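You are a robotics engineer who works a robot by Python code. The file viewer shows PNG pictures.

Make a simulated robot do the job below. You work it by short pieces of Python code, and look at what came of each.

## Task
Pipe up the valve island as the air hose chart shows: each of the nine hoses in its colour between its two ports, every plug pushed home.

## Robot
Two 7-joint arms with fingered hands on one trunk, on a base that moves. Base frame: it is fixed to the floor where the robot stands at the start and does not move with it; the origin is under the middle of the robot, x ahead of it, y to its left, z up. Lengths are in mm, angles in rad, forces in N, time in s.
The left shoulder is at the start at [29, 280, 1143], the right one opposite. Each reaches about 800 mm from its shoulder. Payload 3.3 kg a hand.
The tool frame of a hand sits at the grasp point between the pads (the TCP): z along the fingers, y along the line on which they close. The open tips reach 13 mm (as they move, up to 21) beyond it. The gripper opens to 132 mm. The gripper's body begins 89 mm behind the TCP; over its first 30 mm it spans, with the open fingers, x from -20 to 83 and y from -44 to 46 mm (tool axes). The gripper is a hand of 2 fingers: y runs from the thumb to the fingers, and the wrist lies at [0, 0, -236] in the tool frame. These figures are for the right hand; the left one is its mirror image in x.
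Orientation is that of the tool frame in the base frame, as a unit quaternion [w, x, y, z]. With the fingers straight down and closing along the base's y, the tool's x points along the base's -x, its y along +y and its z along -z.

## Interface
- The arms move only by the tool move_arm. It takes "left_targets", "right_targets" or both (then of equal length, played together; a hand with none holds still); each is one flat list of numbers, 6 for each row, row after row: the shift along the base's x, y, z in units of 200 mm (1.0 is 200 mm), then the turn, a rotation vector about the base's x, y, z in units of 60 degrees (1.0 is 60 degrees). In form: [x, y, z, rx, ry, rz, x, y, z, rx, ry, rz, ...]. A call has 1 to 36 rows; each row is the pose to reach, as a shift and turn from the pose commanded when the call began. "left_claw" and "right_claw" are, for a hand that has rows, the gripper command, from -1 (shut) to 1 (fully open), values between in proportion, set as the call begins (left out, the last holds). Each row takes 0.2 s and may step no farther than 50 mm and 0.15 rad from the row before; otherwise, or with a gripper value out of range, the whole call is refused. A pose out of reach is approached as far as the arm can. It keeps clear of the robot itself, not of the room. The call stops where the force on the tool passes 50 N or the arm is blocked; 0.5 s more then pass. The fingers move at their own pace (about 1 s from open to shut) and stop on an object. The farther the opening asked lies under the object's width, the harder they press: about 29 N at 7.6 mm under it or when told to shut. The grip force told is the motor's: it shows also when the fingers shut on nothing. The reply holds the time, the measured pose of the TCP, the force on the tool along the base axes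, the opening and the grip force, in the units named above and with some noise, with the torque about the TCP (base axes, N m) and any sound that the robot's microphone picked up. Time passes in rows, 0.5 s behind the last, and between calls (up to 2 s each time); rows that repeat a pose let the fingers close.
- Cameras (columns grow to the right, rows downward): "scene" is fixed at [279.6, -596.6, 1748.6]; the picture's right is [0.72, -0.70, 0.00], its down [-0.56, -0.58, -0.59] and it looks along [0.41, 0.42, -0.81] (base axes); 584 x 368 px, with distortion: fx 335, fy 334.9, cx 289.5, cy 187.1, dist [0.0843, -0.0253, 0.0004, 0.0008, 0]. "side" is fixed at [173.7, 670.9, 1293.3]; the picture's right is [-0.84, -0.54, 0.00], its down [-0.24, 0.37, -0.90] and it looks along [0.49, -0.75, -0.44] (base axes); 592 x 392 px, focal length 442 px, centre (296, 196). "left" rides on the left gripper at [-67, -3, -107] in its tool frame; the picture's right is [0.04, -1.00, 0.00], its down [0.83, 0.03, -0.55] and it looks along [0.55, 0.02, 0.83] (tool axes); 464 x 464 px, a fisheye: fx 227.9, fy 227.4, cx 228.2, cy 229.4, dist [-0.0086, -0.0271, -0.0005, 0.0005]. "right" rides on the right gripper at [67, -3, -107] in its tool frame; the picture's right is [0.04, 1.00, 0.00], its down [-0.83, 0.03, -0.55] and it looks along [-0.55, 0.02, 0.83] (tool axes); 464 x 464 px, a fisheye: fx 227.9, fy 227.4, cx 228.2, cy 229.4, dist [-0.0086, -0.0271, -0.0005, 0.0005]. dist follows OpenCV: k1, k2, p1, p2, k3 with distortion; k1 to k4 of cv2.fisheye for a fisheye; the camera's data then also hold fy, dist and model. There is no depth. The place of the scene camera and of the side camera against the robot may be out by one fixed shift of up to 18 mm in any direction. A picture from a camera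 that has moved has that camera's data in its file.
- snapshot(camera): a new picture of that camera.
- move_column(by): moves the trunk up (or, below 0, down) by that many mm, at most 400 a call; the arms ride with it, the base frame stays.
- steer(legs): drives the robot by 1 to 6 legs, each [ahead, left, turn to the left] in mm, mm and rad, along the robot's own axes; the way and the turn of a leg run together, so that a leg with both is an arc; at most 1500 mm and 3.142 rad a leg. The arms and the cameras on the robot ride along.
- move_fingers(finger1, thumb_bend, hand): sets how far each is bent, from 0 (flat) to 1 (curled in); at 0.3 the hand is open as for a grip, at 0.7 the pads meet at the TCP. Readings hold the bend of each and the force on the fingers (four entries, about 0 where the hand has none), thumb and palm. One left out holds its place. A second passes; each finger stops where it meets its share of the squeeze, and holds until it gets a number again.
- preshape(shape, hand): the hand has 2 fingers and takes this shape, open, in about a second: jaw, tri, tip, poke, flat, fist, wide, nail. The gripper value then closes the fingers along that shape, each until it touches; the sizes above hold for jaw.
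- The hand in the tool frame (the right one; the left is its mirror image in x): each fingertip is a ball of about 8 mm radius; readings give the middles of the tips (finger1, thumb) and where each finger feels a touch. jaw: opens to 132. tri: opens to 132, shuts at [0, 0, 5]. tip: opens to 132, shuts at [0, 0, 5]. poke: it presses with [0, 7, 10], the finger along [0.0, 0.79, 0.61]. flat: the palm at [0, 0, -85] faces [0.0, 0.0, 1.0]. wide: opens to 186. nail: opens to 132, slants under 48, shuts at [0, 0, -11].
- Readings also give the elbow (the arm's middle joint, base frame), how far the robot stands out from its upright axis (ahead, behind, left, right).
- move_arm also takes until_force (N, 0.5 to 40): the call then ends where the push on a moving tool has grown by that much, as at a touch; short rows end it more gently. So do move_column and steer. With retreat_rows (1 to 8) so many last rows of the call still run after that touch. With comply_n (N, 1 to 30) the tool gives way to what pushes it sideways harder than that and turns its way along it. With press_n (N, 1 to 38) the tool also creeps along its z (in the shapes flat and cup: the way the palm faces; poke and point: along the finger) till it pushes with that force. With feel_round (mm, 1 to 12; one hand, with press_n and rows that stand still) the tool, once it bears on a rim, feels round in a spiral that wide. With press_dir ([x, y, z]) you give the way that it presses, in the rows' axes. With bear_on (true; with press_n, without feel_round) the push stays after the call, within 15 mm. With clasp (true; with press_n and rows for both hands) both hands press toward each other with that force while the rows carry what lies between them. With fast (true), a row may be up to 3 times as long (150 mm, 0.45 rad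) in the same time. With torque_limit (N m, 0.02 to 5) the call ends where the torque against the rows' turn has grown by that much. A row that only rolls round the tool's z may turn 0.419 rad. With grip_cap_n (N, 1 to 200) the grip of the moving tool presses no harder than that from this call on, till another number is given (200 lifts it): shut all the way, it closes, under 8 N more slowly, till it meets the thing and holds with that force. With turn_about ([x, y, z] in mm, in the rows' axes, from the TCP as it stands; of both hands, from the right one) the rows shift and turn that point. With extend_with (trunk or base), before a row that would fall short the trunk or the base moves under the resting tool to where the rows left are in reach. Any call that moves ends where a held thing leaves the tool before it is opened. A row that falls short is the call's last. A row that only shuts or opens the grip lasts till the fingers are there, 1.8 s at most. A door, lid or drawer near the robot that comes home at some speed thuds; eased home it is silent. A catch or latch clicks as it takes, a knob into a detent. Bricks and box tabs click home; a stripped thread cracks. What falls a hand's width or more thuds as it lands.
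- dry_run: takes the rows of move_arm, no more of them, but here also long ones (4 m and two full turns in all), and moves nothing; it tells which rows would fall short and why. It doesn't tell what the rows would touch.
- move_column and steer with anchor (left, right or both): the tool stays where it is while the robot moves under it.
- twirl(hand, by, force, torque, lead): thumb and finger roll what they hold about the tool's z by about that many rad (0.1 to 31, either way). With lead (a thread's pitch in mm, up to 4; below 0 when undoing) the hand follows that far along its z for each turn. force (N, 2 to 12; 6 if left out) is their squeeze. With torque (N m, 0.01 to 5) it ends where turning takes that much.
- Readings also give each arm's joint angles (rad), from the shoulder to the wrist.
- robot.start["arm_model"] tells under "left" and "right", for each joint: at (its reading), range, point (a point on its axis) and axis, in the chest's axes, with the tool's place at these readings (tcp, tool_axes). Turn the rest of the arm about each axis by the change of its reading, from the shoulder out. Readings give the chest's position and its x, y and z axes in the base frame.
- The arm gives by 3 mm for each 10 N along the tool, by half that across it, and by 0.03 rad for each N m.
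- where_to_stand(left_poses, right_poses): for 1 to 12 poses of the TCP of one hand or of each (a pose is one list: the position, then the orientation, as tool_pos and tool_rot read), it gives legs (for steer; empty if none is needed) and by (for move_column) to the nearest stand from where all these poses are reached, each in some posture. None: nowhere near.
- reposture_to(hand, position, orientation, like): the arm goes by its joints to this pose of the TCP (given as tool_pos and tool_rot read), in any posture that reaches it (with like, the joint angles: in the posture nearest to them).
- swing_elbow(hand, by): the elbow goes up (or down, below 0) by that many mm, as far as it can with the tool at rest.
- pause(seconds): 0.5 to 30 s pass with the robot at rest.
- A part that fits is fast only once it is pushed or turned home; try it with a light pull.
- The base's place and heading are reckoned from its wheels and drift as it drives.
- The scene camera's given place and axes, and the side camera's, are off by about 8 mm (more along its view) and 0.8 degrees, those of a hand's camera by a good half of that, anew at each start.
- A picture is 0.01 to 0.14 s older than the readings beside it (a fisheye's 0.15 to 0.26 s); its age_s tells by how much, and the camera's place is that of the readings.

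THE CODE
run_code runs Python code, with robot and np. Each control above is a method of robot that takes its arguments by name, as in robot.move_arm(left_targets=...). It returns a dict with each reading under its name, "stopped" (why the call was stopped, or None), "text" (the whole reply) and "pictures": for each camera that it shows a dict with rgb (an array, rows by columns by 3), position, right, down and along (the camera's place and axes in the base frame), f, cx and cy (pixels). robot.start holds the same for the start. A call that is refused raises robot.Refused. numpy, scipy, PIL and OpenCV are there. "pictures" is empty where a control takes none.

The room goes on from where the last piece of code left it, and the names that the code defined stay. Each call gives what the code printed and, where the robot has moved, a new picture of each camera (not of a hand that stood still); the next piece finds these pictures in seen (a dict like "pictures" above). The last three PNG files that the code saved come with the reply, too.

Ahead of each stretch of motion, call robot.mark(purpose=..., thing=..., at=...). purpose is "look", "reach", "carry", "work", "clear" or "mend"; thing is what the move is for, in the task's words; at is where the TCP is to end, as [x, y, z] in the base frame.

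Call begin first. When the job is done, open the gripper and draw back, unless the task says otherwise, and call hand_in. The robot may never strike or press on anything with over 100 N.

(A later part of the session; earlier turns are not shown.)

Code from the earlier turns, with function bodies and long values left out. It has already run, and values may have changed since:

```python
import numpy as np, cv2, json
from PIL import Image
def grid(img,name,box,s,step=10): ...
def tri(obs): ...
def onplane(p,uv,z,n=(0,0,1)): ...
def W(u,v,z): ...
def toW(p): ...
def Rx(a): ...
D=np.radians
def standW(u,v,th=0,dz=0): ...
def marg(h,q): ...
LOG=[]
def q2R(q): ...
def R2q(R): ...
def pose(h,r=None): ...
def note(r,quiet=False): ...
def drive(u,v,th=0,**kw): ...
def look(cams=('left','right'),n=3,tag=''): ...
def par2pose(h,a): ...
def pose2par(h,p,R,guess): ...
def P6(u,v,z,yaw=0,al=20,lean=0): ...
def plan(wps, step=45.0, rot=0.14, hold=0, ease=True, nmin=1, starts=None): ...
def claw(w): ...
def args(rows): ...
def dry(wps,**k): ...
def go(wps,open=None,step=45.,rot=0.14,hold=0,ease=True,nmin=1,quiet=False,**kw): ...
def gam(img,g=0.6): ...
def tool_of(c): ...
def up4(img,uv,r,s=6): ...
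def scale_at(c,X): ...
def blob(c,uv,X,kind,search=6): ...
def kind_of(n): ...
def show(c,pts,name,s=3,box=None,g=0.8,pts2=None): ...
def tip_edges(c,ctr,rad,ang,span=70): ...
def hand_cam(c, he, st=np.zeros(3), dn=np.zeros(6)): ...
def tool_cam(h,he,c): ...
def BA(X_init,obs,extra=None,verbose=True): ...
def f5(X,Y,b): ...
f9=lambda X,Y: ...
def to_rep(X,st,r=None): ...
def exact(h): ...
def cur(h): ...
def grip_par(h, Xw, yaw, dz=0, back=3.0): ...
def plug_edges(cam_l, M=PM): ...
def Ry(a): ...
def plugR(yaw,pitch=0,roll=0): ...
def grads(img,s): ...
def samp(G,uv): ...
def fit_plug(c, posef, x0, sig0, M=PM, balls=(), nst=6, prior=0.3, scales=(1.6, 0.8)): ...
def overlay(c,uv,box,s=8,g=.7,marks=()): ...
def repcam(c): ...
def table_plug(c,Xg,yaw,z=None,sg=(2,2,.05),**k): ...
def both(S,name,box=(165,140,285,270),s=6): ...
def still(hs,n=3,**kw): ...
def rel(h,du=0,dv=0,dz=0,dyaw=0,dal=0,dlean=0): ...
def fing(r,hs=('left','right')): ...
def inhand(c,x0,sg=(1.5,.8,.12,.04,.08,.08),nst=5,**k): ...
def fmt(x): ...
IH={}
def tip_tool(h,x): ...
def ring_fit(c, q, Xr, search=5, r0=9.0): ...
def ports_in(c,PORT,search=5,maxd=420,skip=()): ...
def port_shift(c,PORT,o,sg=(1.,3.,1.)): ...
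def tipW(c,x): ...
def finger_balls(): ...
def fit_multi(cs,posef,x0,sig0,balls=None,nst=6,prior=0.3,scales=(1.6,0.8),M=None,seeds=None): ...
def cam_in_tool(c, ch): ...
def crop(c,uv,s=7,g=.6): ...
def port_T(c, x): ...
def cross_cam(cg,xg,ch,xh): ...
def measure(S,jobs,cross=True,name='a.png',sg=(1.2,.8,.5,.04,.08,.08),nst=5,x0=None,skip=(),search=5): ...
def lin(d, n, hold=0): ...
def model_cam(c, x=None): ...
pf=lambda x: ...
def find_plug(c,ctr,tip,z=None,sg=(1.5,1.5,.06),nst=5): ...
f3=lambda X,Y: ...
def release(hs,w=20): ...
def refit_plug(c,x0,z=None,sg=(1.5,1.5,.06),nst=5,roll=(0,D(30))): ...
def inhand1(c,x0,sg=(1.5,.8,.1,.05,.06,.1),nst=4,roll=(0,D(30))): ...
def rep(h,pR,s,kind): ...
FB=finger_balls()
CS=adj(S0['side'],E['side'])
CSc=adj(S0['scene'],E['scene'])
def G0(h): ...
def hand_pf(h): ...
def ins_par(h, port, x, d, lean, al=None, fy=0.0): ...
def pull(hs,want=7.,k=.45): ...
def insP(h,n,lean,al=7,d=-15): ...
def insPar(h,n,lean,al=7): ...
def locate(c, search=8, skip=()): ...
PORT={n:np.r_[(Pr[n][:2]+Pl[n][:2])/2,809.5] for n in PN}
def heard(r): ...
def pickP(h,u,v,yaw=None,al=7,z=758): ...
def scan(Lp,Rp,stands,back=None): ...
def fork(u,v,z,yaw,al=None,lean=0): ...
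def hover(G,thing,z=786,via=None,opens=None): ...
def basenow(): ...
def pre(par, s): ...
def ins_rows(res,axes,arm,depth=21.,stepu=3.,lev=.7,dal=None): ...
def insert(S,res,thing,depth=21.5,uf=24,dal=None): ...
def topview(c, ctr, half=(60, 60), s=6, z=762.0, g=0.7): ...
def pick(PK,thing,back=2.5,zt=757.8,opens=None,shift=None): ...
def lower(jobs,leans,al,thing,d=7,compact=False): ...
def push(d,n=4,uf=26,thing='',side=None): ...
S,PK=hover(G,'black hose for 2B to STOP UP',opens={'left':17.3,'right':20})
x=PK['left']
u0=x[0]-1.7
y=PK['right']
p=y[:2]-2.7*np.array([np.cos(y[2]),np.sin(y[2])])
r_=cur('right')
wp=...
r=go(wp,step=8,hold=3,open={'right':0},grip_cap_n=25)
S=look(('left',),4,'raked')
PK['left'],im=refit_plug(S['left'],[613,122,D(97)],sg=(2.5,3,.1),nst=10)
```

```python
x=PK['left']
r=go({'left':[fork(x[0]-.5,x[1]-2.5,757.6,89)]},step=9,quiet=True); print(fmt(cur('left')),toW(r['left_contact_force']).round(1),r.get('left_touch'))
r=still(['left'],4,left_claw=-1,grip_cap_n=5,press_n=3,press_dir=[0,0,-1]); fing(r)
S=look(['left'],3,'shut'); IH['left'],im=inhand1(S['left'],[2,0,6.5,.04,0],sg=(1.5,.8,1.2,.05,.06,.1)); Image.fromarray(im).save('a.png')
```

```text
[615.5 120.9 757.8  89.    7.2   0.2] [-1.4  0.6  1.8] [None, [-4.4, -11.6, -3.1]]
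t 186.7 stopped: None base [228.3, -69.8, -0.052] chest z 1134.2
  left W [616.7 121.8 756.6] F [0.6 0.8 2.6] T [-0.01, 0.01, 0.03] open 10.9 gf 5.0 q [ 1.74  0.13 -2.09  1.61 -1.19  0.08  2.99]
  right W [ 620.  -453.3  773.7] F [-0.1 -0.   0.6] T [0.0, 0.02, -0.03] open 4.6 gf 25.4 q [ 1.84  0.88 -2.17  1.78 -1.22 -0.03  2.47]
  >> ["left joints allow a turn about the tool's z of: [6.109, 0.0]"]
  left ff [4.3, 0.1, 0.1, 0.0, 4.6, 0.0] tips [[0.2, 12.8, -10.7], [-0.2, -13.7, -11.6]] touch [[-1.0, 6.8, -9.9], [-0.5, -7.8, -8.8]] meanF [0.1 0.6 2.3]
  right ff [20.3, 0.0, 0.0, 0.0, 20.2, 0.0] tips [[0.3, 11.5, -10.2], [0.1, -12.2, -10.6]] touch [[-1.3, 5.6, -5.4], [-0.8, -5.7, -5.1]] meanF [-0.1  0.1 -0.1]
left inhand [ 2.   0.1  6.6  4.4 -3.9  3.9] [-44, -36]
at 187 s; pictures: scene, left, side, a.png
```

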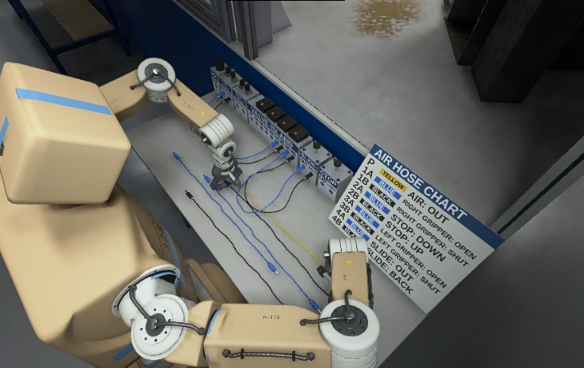

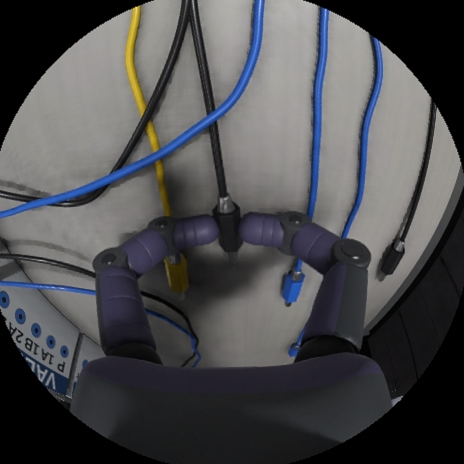

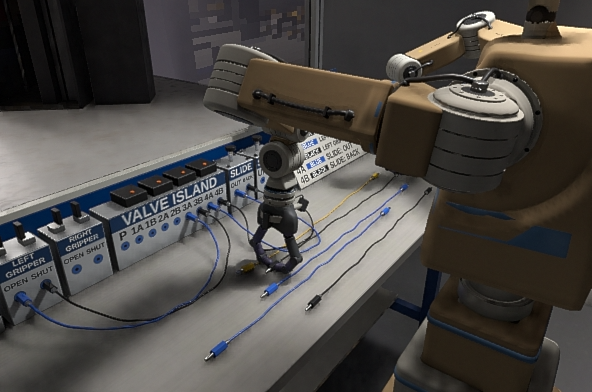

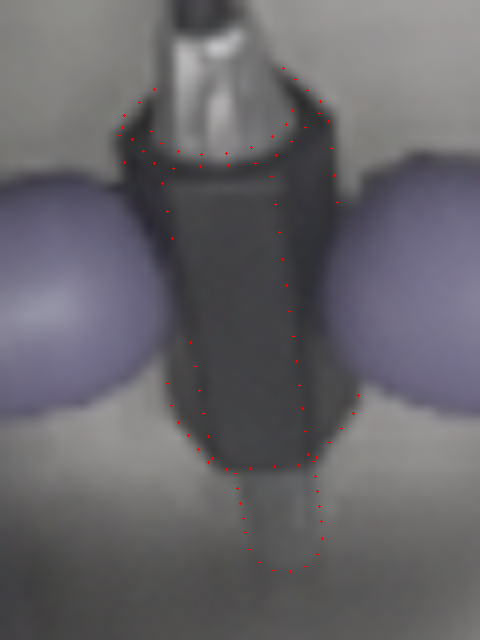

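```python
robot.mark(purpose='carry',thing='black hose for 2B to STOP UP',at=W(552,120,835).round().tolist())
l=cur('left'); r_=cur('right')
wp={'left':[l+[0,0,8,0,0,0],l+[-1,-1,18,D(-2),0,0]],'right':[r_+[-1,1,2,0,0,0],r_+[-4,3,5,0,0,0]]}
r=go(wp,step=8,open={'left':0},grip_cap_n=25,quiet=True); print(r['stopped'],r['left_grip_width'],r['right_grip_width'])
wp={'left':[P6(592,120,803,77,7),P6(550,120,835,62,7)],'right':[P6(592,-446,803,-86,7),P6(550,-441,835,-76,7)]}
r=dry(wp,step=30)
if 'short' not in r['text']:
    r=go(wp,step=30,hold=3); fing(r)
    S=look(['left','right','side','scene'],3,'lift'); ims=[]
    for h in ('left','right'):
        IH[h],im=inhand1(S[h],[IH[h][0],0,5.4,IH[h][3]/2,-.03],sg=(1.5,.8,.6,.05,.06,.1),roll=(0,)); ims.append(im)
    Image.fromarray(np.hstack(ims)).save('a.png')
    grid(gam(S['scene']['rgb'],.8),'b.png',(160,120,320,280),6)
for s in [(310,20,0),(315,20,0),(315,0,0),(315,40,0),(312,30,-4),(312,10,4),(290,10,0)]:
    sd=standW(s[0],s[1],D(s[2])); print(s,' L 2B',rep('left',insP('left','2B',13,6),sd,'ins'),'| R SU',rep('right',insP('right','SU',-4,6),sd,'ins'),'|| L 2A',rep('left',insP('left','2A',13,6),sd,'ins'),'| R SD',rep('right',insP('right','SD',-6,6),sd,'ins'))
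```

```text
None 6.7 4.6
5 rows: every row is in reach
left fingertips at the last pose, as now bent (base frame): [[566.0, 68.0, 848.0], [546.0, 80.0, 848.0]]
right fingertips at the last pose, as now bent (base frame): [[524.0, -481.0, 844.0], [501.0, -484.0, 845.0]]
t 189.7 stopped: None base [228.3, -69.8, -0.052] chest z 1136.4
  left W [549.6 120.2 834.4] F [-0.2 -0.7  0. ] T [0.02, 0.02, 0.04] open 4.9 gf 24.9 q [ 1.95  0.21 -1.96  2.1  -1.25  0.1   2.89]
  right W [ 549.5 -440.   834.7] F [0.3 0.2 0.2] T [0.02, 0.03, -0.01] open 4.6 gf 25.1 q [ 2.09  1.03 -2.19  2.25 -1.36 -0.02  2.51]
  >> ["left joints allow a turn about the tool's z of: [5.934, -0.175]", "right joints allow a turn about the tool's z of: [0.524, -5.411]"]
  left ff [21.3, 0.0, 0.0, 0.0, 20.7, 0.0] tips [[0.9, 11.7, -11.5], [0.4, -12.2, -11.4]] touch [[0.8, 5.8, -7.3], [1.2, -5.9, -7.3]] meanF [-0.3 -0.1 -0. ]
  right ff [20.8, 0.0, 0.0, 0.0, 20.7, 0.0] tips [[0.3, 11.5, -10.2], [0.1, -12.2, -10.6]] touch [[-1.2, 6.5, -4.7], [-1.2, -6.1, -4.7]] meanF [-0.3 -0.1  0. ]
left inhand [ 0.3  0.4  5.3  1.7 -2.5  1.9] [-35]
right inhand [ 0.4  0.2  5.3 -0.8 -1.2 -1.6] [-73]
(310, 20, 0)  L 2B  0.0 el0.98 j2  0.15 j5 -0.89 j7  1.00 | R SU  0.0 el0.78 j2 -0.03 j5 -1.09 j7  0.92 || L 2A  0.0 el1.03 j2  0.23 j5 -0.88 j7  0.96 | R SD  0.0 el0.95 j2  0.14 j5 -1.01 j7  0.93
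(315, 20, 0)  L 2B  0.0 el1.03 j2  0.17 j5 -0.90 j7  1.01 | R SU  0.0 el0.84 j2  0.00 j5 -1.09 j7  0.95 || L 2A  0.0 el1.07 j2  0.25 j5 -0.89 j7  0.97 | R SD  0.0 el0.99 j2  0.16 j5 -1.02 j7  0.93
(315, 0, 0)  L 2B  0.0 el1.06 j2  0.22 j5 -0.89 j7  0.99 | R SU  0.0 el0.76 j2 -0.07 j5 -1.11 j7  0.94 || L 2A  0.0 el1.09 j2  0.30 j5 -0.88 j7  0.94 | R SD  0.0 el0.95 j2  0.10 j5 -1.03 j7  0.96
(315, 40, 0)  L 2B  0.0 el0.98 j2  0.11 j5 -0.91 j7  1.03 | R SU  0.0 el0.92 j2  0.06 j5 -1.06 j7  0.96 || L 2A  0.0 el1.05 j2  0.20 j5 -0.89 j7  1.00 | R SD  0.0 el1.04 j2  0.21 j5 -0.96 j7  0.96
(312, 30, -4)  L 2B  0.0 el1.15 j2  0.28 j5 -0.91 j7  1.07 | R SU  0.0 el0.59 j2 -0.18 j5 -1.03 j7  0.89 || L 2A  0.0 el1.20 j2  0.36 j5 -0.89 j7  1.03 | R SD  0.0 el0.71 j2 -0.00 j5 -1.06 j7  0.78
(312, 10, 4)  L 2B  0.0 el0.77 j2  0.02 j5 -0.95 j7  0.87 | R SU  0.0 el1.02 j2  0.11 j5 -1.04 j7  1.08 || L 2A  0.0 el0.86 j2  0.10 j5 -0.87 j7  0.91 | R SD  0.0 el1.15 j2  0.26 j5 -0.98 j7  1.04
(290, 10, 0)  L 2B  0.0 el0.76 j2  0.08 j5 -0.91 j7  0.90 | R SU  0.0 el0.56 j2 -0.18 j5 -0.92 j7  1.02 || L 2A  0.0 el0.82 j2  0.16 j5 -0.89 j7  0.87 | R SD  0.0 el0.68 j2  0.00 j5 -1.00 j7  0.86
at 190 s; pictures: scene, right, left, side, a.png, b.png
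```

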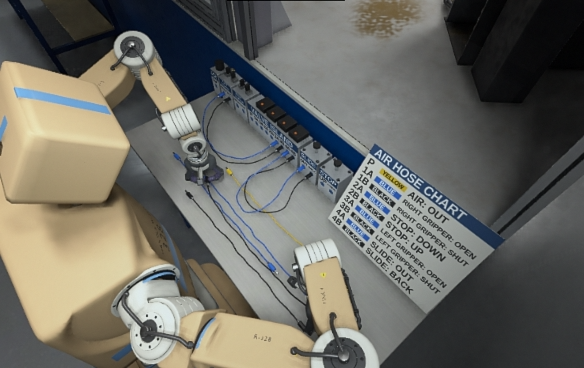

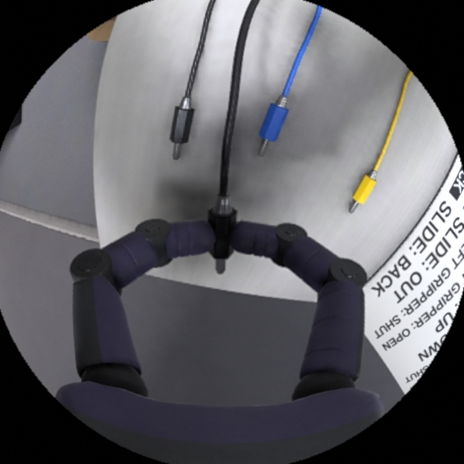

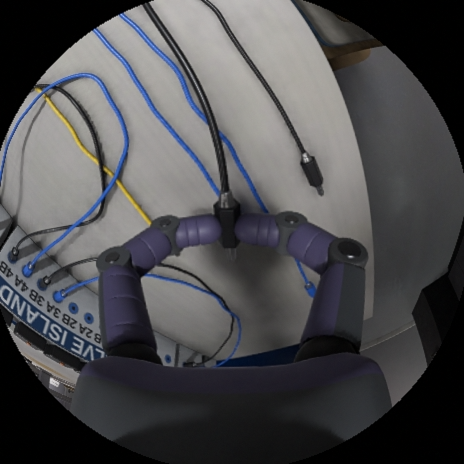

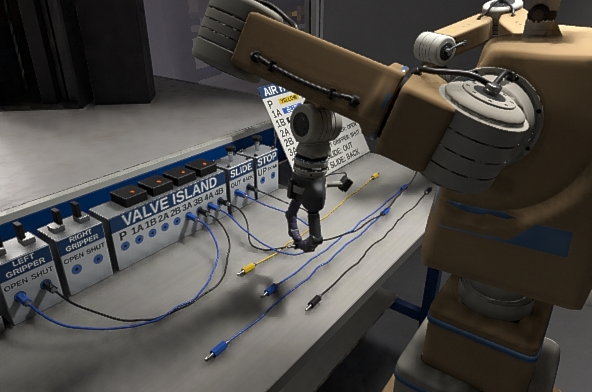

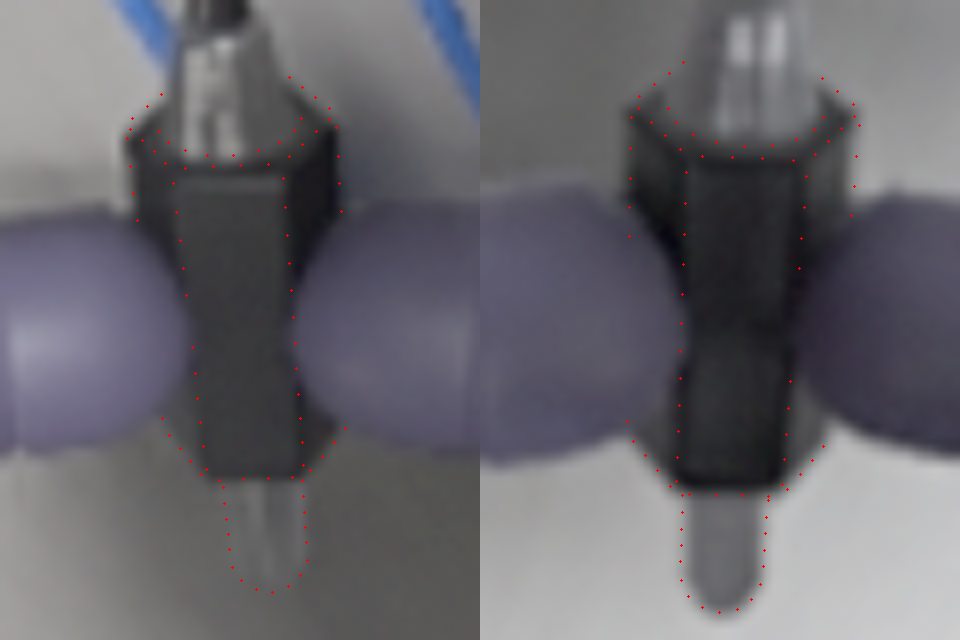

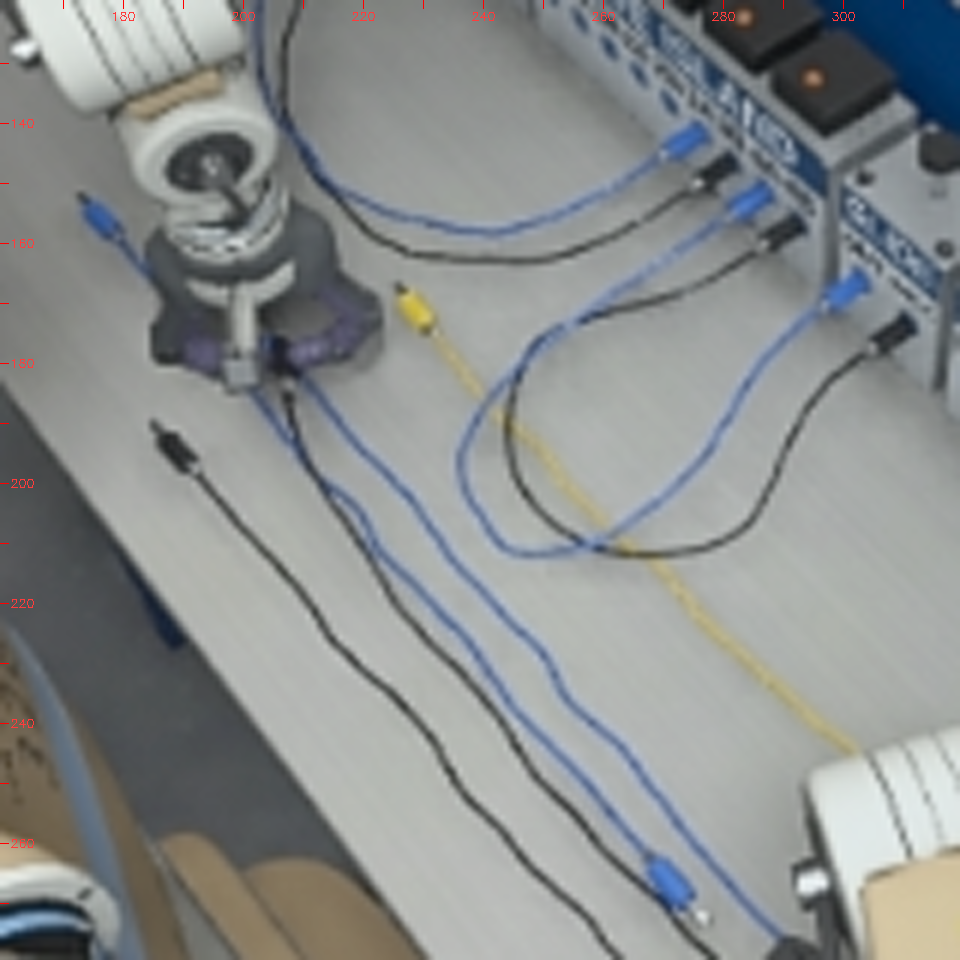

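```python
grid(gam(S['scene']['rgb'],.8),'a.png',(290,125,410,245),8)
grid(gam(S['side']['rgb'],.8),'b.png',(235,75,355,205),7)
print(FB.round(1))
```

```text
[[  0.   11.5 -11.5   8.3]
 [  0.   14.1 -12.9   8.6]
 [  0.   16.8 -14.4   8.9]
 [  0.   19.4 -15.8   9.2]
 [  0.   22.1 -17.2   9.6]
 [  0.   24.7 -18.6   9.9]
 [  0.   27.4 -20.1  10.2]
 [  0.   30.  -21.5  10.5]
 [  0.   30.  -21.5  10.5]
 [  0.   32.6 -25.4  10.6]
 [  0.   35.1 -29.4  10.8]
 [  0.   37.7 -33.3  10.9]
 [  0.   40.3 -37.2  11.1]
 [  0.   42.9 -41.1  11.2]
 [  0.   45.4 -45.1  11.4]
 [  0.   48.  -49.   11.5]
 [  0.   48.  -49.   11.5]
 [  0.   46.1 -54.1  11.6]
 [  0.   44.3 -59.3  11.6]
 [  0.   42.4 -64.4  11.7]
 [  0.   40.6 -69.6  11.8]
 [  0.   38.7 -74.7  11.9]
 [  0.   36.9 -79.9  11.9]
 [  0.   35.  -85.   12. ]
 [  0.  -12.8 -11.8   8.3]
 [  0.  -15.6 -13.3   8.6]
 [  0.  -18.4 -14.7   8.9]
 [  0.  -21.2 -16.2   9.2]
 [  0.  -24.1 -17.6   9.6]
 [  0.  -26.9 -19.1   9.9]
 [  0.  -29.7 -20.5  10.2]
 [  0.  -32.5 -22.   10.5]
 [  0.  -32.5 -22.   10.5]
 [  0.  -35.  -26.1  10.6]
 [  0.  -37.5 -30.3  10.8]
 [  0.  -40.  -34.4  10.9]
 [  0.  -42.5 -38.6  11.1]
 [  0.  -45.  -42.7  11.2]
 [  0.  -47.5 -46.9  11.4]
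 [  0.  -50.  -51.   11.5]
 [  0.  -50.  -51.   11.5]
 [  0.  -47.9 -55.9  11.6]
 [  0.  -45.7 -60.7  11.6]
 [  0.  -43.6 -65.6  11.7]
 [  0.  -41.4 -70.4  11.8]
 [  0.  -39.3 -75.3  11.9]
 [  0.  -37.1 -80.1  11.9]
 [  0.  -35.  -85.   12. ]]
at 190 s; pictures: a.png, b.png
```

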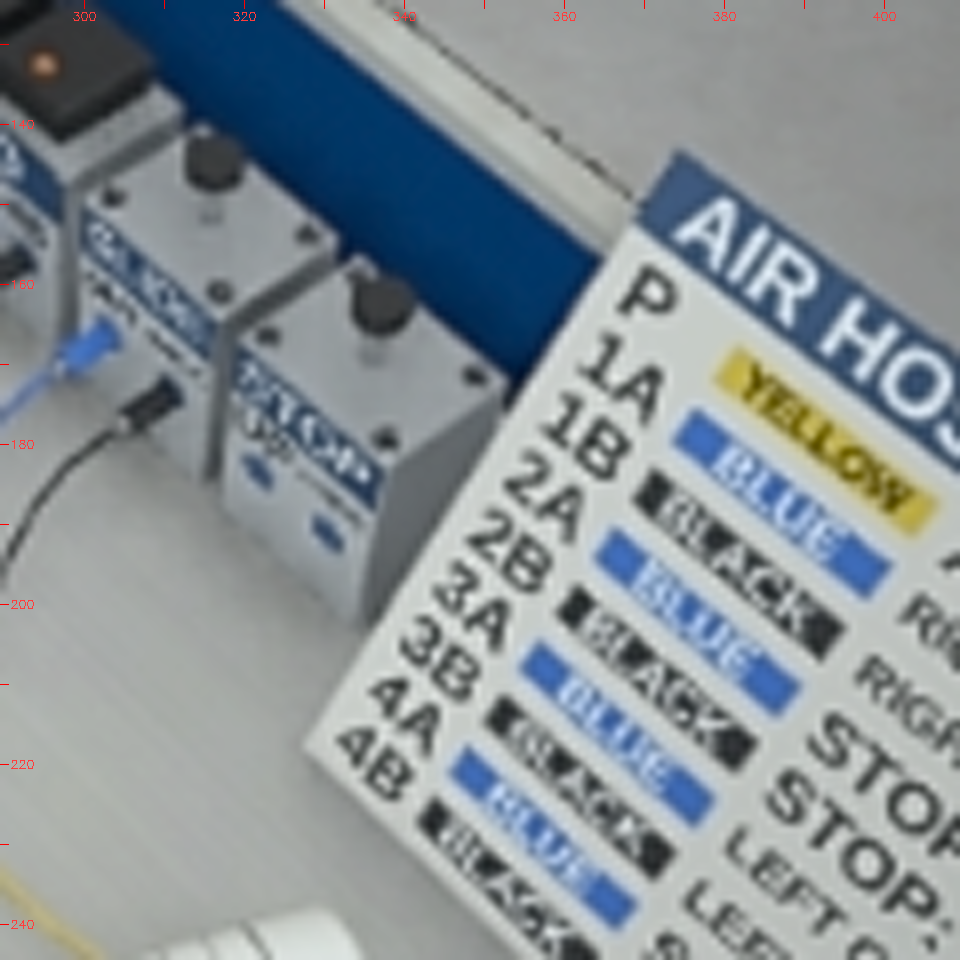

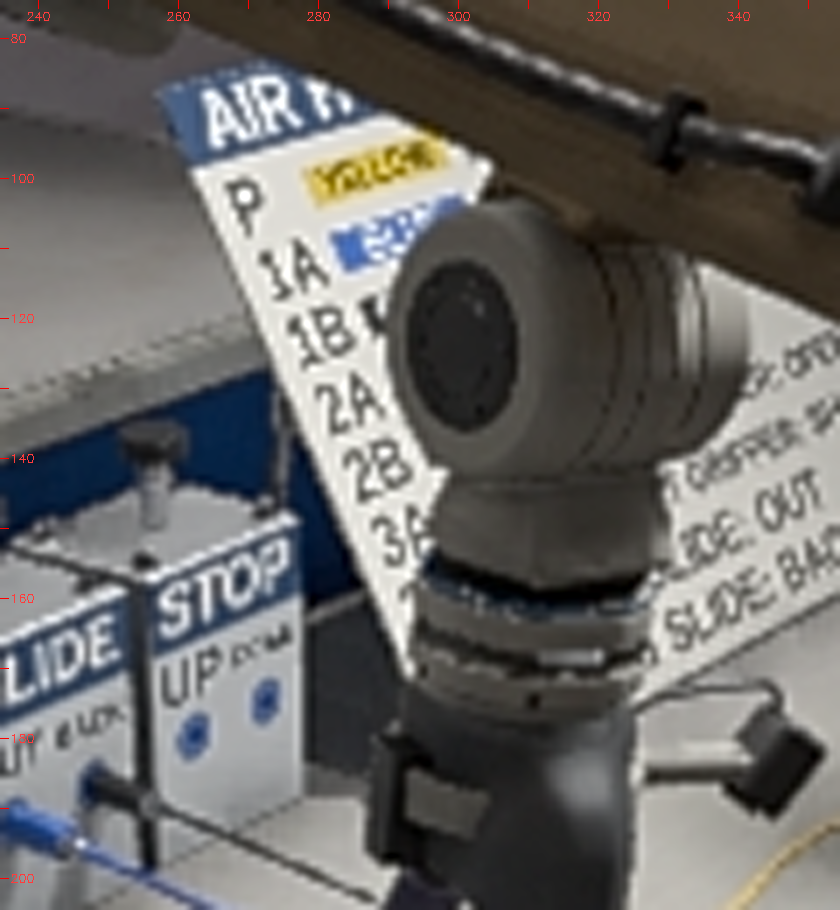

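```python
a=lambda *p: np.array([p],float)
TL=toW(tri([(CSc,a(374.3,143.2)),(CS,a(256.7,87.2))])); BL=toW(onplane(CSc,a(327.2,217.6),761)[0]); BL2=toW(tri([(CSc,a(327.2,217.6)),(CS,a(297,189.5))]))
print('top-left',TL.round(0),'bottom-left',BL.round(0),BL2.round(0))
print('SU',toW(tri([(CSc,a(321.7,183.3)),(CS,a(262.2,179.3))])).round(0),'SD',toW(tri([(CSc,a(330.3,191)),(CS,a(272.5,174.8))])).round(0))
def chart_clear(par,w=5,h='right'):
    p,R=par2pose(h,par); fb=FB.copy(); fb[:,1]+=np.sign(fb[:,1])*max(0,w-7.5)/2
    extra=np.array([[0,y,z,24] for y in (-22,0,22) for z in (-100,-125)]+[[0,0,z,42] for z in (-160,-190,-236)],float); fb=np.vstack([fb,extra])
    X=np.array([toW(p+R@b[:3]) for b in fb]); e=(TL-BL2); L=np.linalg.norm(e); e/=L; out=[]
    for x,b in zip(X,fb):
        t=np.clip((x-BL2)@e,0,L); c=BL2+t*e; c[1]=min(c[1],x[1]); out.append(np.linalg.norm(x-c)-b[3]-2)
    i=int(np.argmin(out)); return round(out[i],1),fb[i].round(0).tolist()
for n in ('SU','SD'):
    for ln in (-5,0,4,8):
        print(n,ln,[chart_clear(ins_par('right',PORT[n],IH['right'],d,ln,6),w) for d,w in ((7,5),(-15,5),(-15,17))])
```

```text
top-left [ 946. -217. 1025.] bottom-left [ 797. -214.  761.] [ 802. -212.  760.]
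SU [ 853. -121.  810.] SD [ 853. -163.  810.]
SU -5 [(np.float64(38.9), [0.0, -50.0, -51.0, 12.0]), (np.float64(29.3), [0.0, -50.0, -51.0, 12.0]), (np.float64(24.8), [0.0, -55.0, -51.0, 12.0])]
SU 0 [(np.float64(43.1), [0.0, -50.0, -51.0, 12.0]), (np.float64(33.4), [0.0, -50.0, -51.0, 12.0]), (np.float64(29.0), [0.0, -55.0, -51.0, 12.0])]
SU 4 [(np.float64(46.5), [0.0, -50.0, -51.0, 12.0]), (np.float64(37.0), [0.0, -50.0, -51.0, 12.0]), (np.float64(32.6), [0.0, -55.0, -51.0, 12.0])]
SU 8 [(np.float64(50.2), [0.0, -50.0, -51.0, 12.0]), (np.float64(40.7), [0.0, -50.0, -51.0, 12.0]), (np.float64(36.5), [0.0, -55.0, -51.0, 12.0])]
SD -5 [(np.float64(12.4), [0.0, -35.0, -26.0, 11.0]), (np.float64(-3.1), [0.0, -42.0, -39.0, 11.0]), (np.float64(-6.1), [0.0, -45.0, -34.0, 11.0])]
SD 0 [(np.float64(14.5), [0.0, -32.0, -22.0, 10.0]), (np.float64(-0.0), [0.0, -42.0, -39.0, 11.0]), (np.float64(-3.2), [0.0, -45.0, -34.0, 11.0])]
SD 4 [(np.float64(16.0), [0.0, -32.0, -22.0, 10.0]), (np.float64(2.6), [0.0, -42.0, -39.0, 11.0]), (np.float64(-0.7), [0.0, -45.0, -34.0, 11.0])]
SD 8 [(np.float64(17.6), [0.0, -32.0, -22.0, 10.0]), (np.float64(5.3), [0.0, -42.0, -39.0, 11.0]), (np.float64(1.8), [0.0, -45.0, -34.0, 11.0])]
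at 190 s; pictures: none, as the robot has not moved
```

```python
SS=(308,20,0)
L=pre(P6(785,180,965,10,14,6),SS); R=pre(P6(785,-122,965,-8,14,0),SS); print(fmt(L),fmt(R))
wp={'left':[P6(600,120,915,42,9),L],'right':[P6(600,-365,915,-52,9),R]}
r=dry(wp)
if 'short' not in r['text']:
    robot.mark(purpose='carry',thing='black hose for 2B to STOP UP',at=W(785,180,965).round().tolist())
    r=go(wp)
    if r['stopped'] is None: r=drive(SS[0],SS[1],D(SS[2]))
    print(basenow(),fmt(cur('left')),fmt(cur('right')))
```

```text
[705.5 122.  965.   11.6  14.    6. ] [ 713.9 -179.9  965.    -6.4   14.     0. ]
10 rows: every row is in reach
left fingertips at the last pose, as now bent (base frame): [[710.0, 55.0, 977.0], [707.0, 78.0, 974.0]]
right fingertips at the last pose, as now bent (base frame): [[697.0, -225.0, 975.0], [692.0, -248.0, 976.0]]
t 193.1 stopped: None base [228.3, -69.8, -0.052] chest z 1135.0
  left W [705.  122.2 966. ] F [-0.1  0.5 -0.6] T [-0.01, -0.03, 0.0] open 4.9 gf 24.8 q [ 2.25  0.3  -2.06  1.66 -1.1   0.34  1.56]
  right W [ 714.1 -180.3  964.4] F [ 0.2  0.2 -1.1] T [-0.01, -0.04, -0.01] open 4.9 gf 24.8 q [ 2.25  0.13 -2.08  1.54 -1.16  0.4   1.53]
  >> ["left joints allow a turn about the tool's z of: [4.712, -1.571]", "right joints allow a turn about the tool's z of: [1.571, -4.712]"]
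t 194.7 stopped: None base [305.0, -8.0, -0.077] chest z 1136.0
  left W [782.9 179.2 964.5] F [ 1.  -0.6 -0.3] T [-0.02, -0.01, -0.02] open 4.9 gf 24.9 q [ 2.25  0.3  -2.06  1.66 -1.1   0.34  1.56]
  right W [ 783.6 -123.4  964.5] F [ 0.5  0.4 -0.1] T [0.02, 0.01, 0.03] open 4.9 gf 24.8 q [ 2.25  0.13 -2.08  1.54 -1.16  0.4   1.53]
[304.66  16.4    0.  ] [782.4 178.8 964.8   9.9  13.6   6.2] [ 783.1 -123.   965.2   -8.    13.7    0. ]
at 195 s; pictures: scene, right, left, side
```

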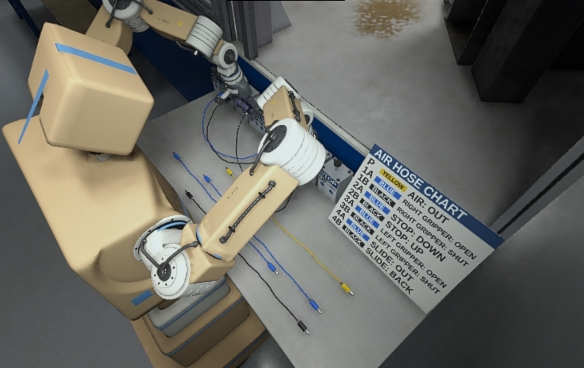

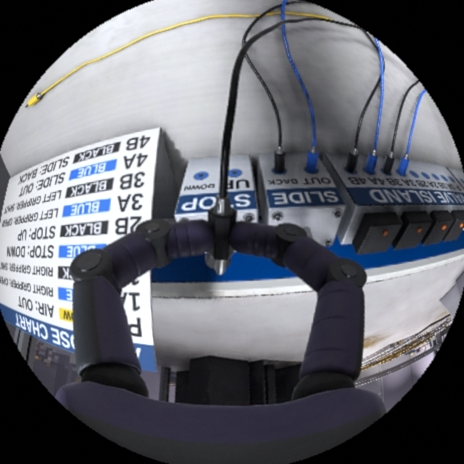

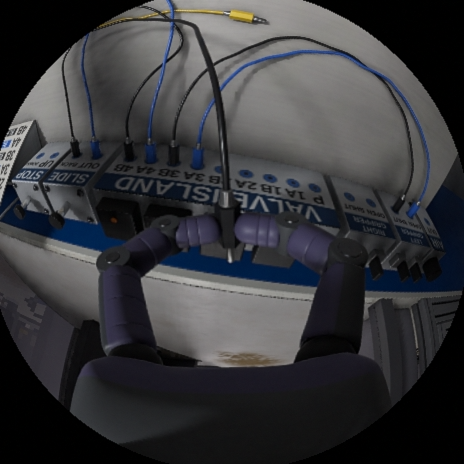

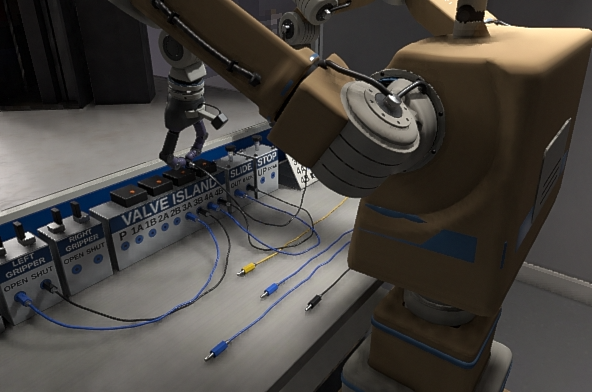

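```python
S,res=lower({'left':'2B','right':'SU'},{'left':12,'right':0},{'left':6,'right':6},'black hose for 2B to STOP UP')
```

```text
left shift [ 1.1 -0.9 -0.1  0.  -0.  -0.4] ['RS', 'P', '1A', '1B', '2A'] maxres 0.1
right shift [ 0.5 -0.8 -0.9  0.   0.   0.1] ['SU', 'SD'] maxres 0.3
left 2B [852.6 164.  809.4] [816.9 162.2 802.7  -1.7   6.4  11.8]
right SU [ 852.2 -119.9  808.5] [ 816.5 -120.1  800.8    0.8    6.     0.1]
6 rows: every row is in reach
left fingertips at the last pose, as now bent (base frame): [[825.0, 89.0, 815.0], [828.0, 111.0, 812.0]]
right fingertips at the last pose, as now bent (base frame): [[805.0, -174.0, 811.0], [803.0, -197.0, 812.0]]
t 197.3 stopped: None base [304.7, -8.2, -0.077] chest z 1142.2
  left W [817.6 162.1 801.7] F [-0.4  0.2 -0.2] T [-0.01, -0.02, 0.01] open 5.0 gf 24.9 q [ 1.81  0.21 -2.22  1.26 -0.79  0.35  1.15]
  right W [ 816.  -120.9  800.9] F [-1.  -0.3 -0.7] T [0.01, 0.04, -0.02] open 4.9 gf 25.0 q [ 1.79 -0.   -2.22  1.08 -1.01  0.35  1.14]
  >> ["left joints allow a turn about the tool's z of: [4.363, -2.269]", "right joints allow a turn about the tool's z of: [2.269, -4.363]"]
  left ff [23.6, 0.0, 0.1, 0.1, 23.0, 0.1] tips [[0.9, 11.7, -11.5], [-0.4, -12.1, -11.4]] touch [[0.1, 6.2, -5.5], [0.9, -6.1, -6.9]] meanF [-0.1  0.1 -0.2]
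  right ff [22.7, 0.1, 0.0, 0.0, 22.5, 0.0] tips [[0.3, 11.5, -10.2], [0.1, -12.2, -10.6]] touch [[-0.4, 5.7, -5.6], [0.3, -5.8, -6.2]] meanF [ 0.   0.1 -0.6]
left shift [ 0.7 -1.1  0.7  0.1 -0.  -0.3] ['P', '2A', '2B'] maxres 0.1
right shift [ 0.4  0.1 -0.8  0.   0.  -0. ] ['SU', 'SD'] maxres 0.1
left 2B inhand [ 0.3  0.5  5.3 -0.1 -0.9  2.5] -55 [(-55, [5.2, -0.1, -0.9]), (-55, [5.3, 0.0, -0.6]), (-54, [5.3, -0.0, -0.5]), (-54, [5.3, -0.1, -1.0])]
   port-tip [ 8.1  1.5 -0.8] axis [-0.5  5.4]
right SU inhand [ 0.6 -0.1  5.4 -0.2  1.1 -0.9] -41 [(-41, [5.4, -0.1, 1.0]), (-41, [5.3, 0.0, 1.1]), (-41, [5.4, -0.1, 1.1]), (-40, [5.3, -0.2, 0.9])]
   port-tip [ 6.3  0.4 -1.2] axis [0.8 7.2]
at 197 s; pictures: scene, right, left, side, a.png
```

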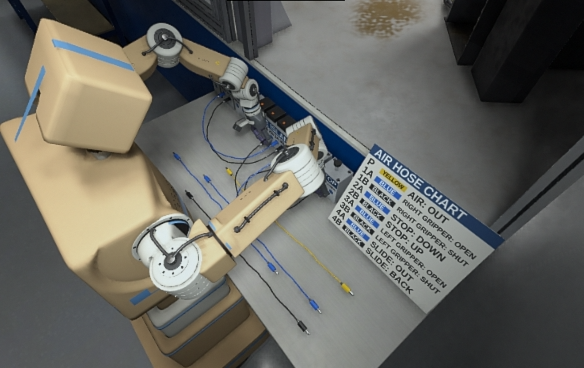

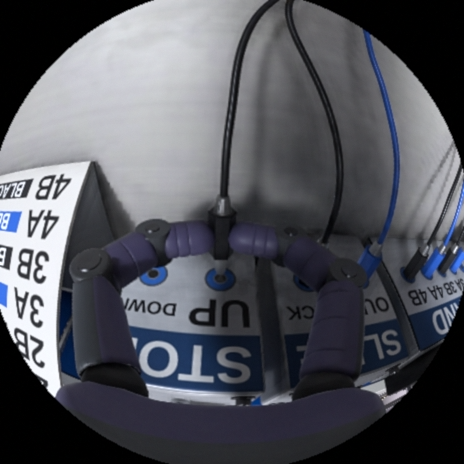

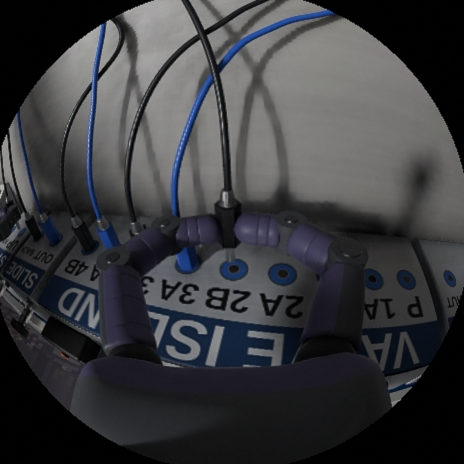

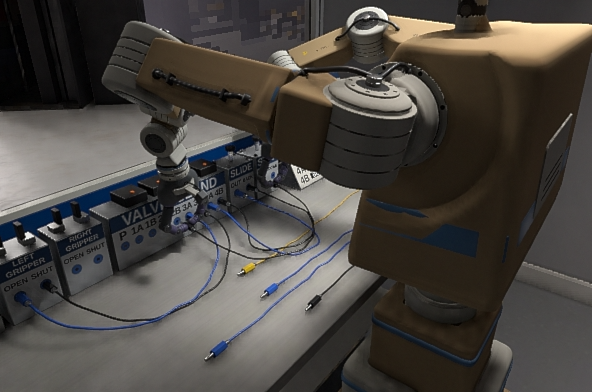

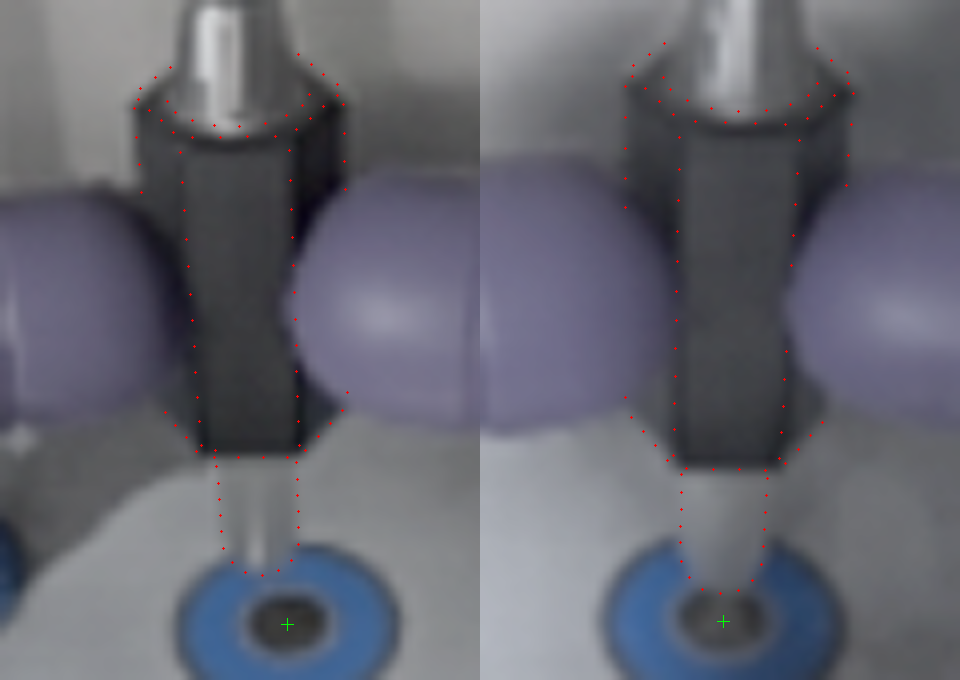

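```python
Spre=S
r=insert(S,res,'black hose plugs into 2B and STOP UP',depth=22,uf=28)
S2=look(('left','right'),4,'in')
Image.fromarray(np.hstack([overlay(S2[h],[],(130,190,290,300),4,.6) for h in ('left','right')])).save('b.png')
```

```text
t 199.9 stopped: None base [304.5, -8.2, -0.077] chest z 1141.4
  left W [840.  161.6 802.8] F [-13.8  -0.9   1.2] T [0.02, -0.03, 0.04] open 5.0 gf 24.9 q [ 1.75  0.12 -2.21  0.99 -0.84  0.48  1.03]
  right W [ 836.7 -118.4  804.2] F [-23.6  -3.1   5.1] T [0.01, -0.12, -0.09] open 5.2 gf 25.1 q [ 1.73 -0.12 -2.28  0.77 -1.04  0.5   1.02]
  >> ["left joints allow a turn about the tool's z of: [4.189, -2.793]", "right joints allow a turn about the tool's z of: [2.443, -4.189]", 'heard: snap']
  left ff [25.8, 0.0, 0.1, 0.0, 24.0, 0.1] tips [[0.9, 11.7, -11.5], [-0.3, -12.4, -11.0]] touch [[2.4, 5.9, -6.3], [2.2, -5.7, -6.1]] meanF None
  right ff [25.9, 0.1, 0.1, 0.0, 29.4, 0.1] tips [[-0.2, 10.5, -11.3], [-0.1, -12.6, -12.1]] touch [[-0.8, 6.3, -6.0], [-1.9, -6.5, -5.9]] meanF None
at 200 s; pictures: scene, right, left, side, b.png
```

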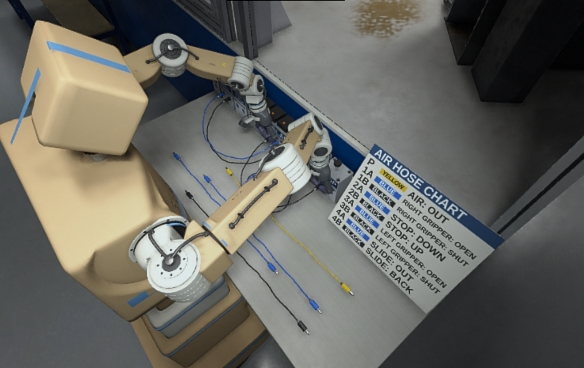

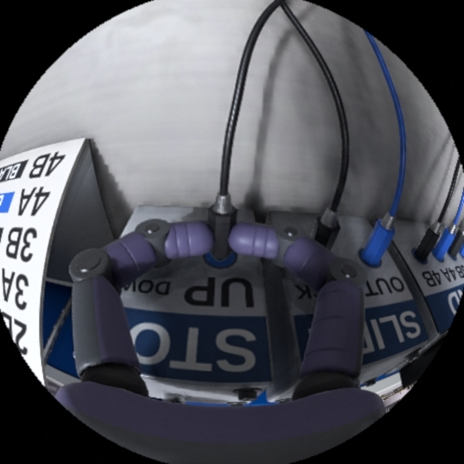

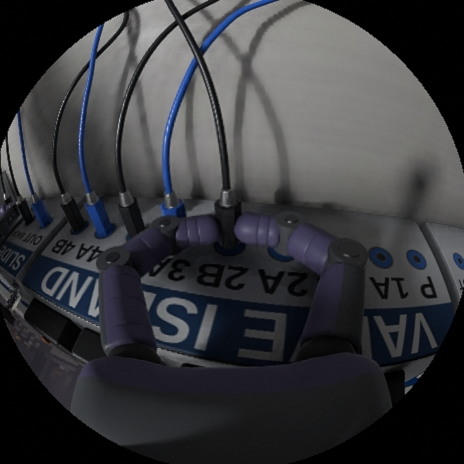

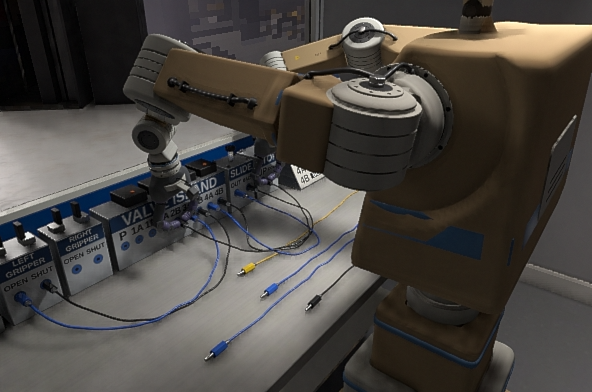

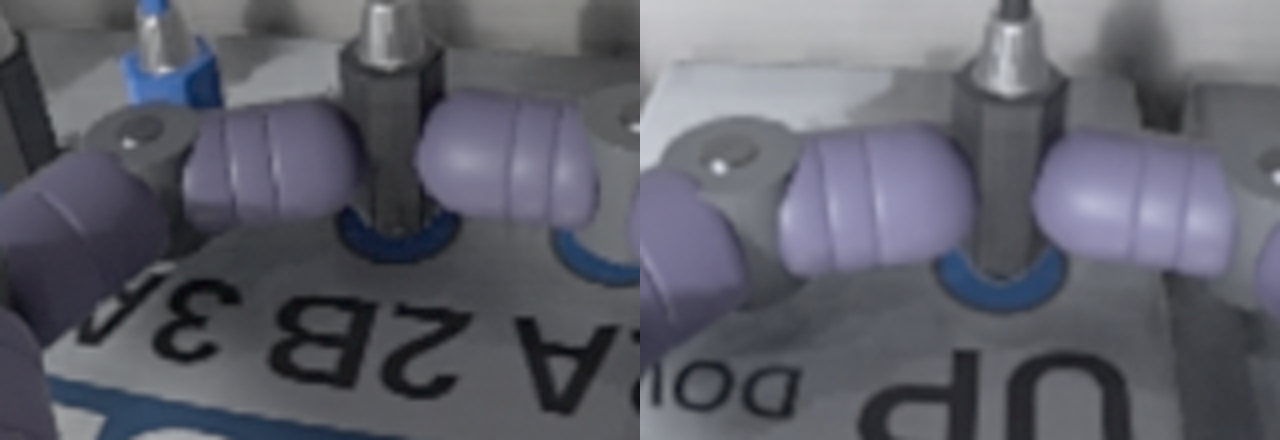

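```python
r=push({'right':1.5},n=3,uf=12,thing='press the black plug home in STOP UP',side={'right':(-1.0,1.8)})
S2=look(('left','right'),4,'in')
Image.fromarray(np.hstack([overlay(S2[h],[],(130,190,290,300),4,.6) for h in ('left','right')])).save('b.png')
```

```text
t 200.7 stopped: None base [304.7, -8.2, -0.077] chest z 1142.1
  left W [840.1 161.8 802.6] F [-16.5  -0.8   3.2] T [0.02, -0.02, 0.05] open 5.2 gf 25.1 q [ 1.75  0.13 -2.21  1.   -0.85  0.48  1.03]
  right W [ 839.4 -119.8  802.3] F [-16.1  -1.8  -1.1] T [-0.04, -0.02, 0.0] open 4.7 gf 25.5 q [ 1.73 -0.13 -2.3   0.75 -1.04  0.52  1.01]
  >> ["right joints allow a turn about the tool's z of: [2.443, -4.189]", 'heard: snap']
  right ff [26.5, 0.0, 0.0, 0.0, 27.5, 0.0] tips [[0.1, 11.6, -10.2], [-0.1, -12.6, -12.1]] touch [[-2.4, 6.1, -6.0], [-1.6, -6.0, -5.5]] meanF None
at 201 s; pictures: scene, right, side, b.png
```

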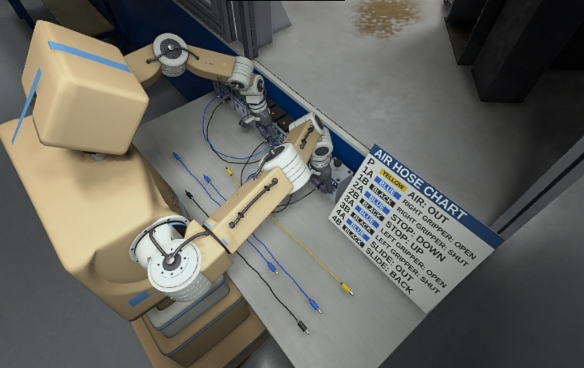

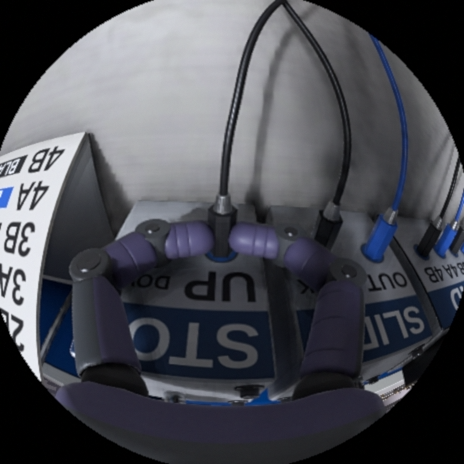

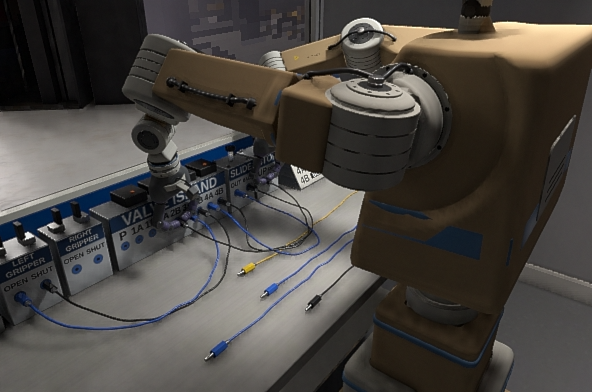

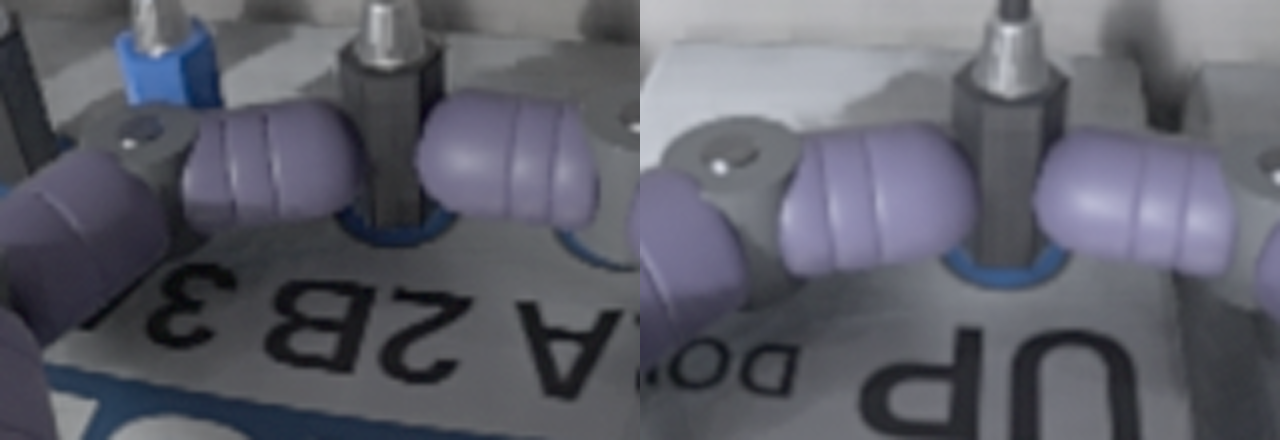

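```python
Sin=S2
robot.mark(purpose='work',thing='light pull on the black plugs in 2B and STOP UP',at=(exact('left')[0]+W(-2,0,0)).round().tolist())
ok=pull(['left','right'],k=.45); print(ok)
hi=[c for c in LOG if c['cam']=='right' and c['tag']=='high'][-1]
grid(gam(hi['rgb'],.8),'a.png',(120,110,240,240),7)
grid(gam(Spre['right']['rgb'],.8),'b.png',(20,140,160,420),4)
grid(gam(Sin['right']['rgb'],.8),'c.png',(20,110,160,390),4)
```

```text
left pull cmd -10.6 F [ 3.8 -1.4  0.2] moved [-0.2  0.5  1.9] grip 24.5 []
right pull cmd -10.4 F [4.1 1.9 0.9] moved [-1.2 -1.  -0.1] grip 25.3 []
True
at 201 s; pictures: scene, side, a.png, b.png, c.png
```

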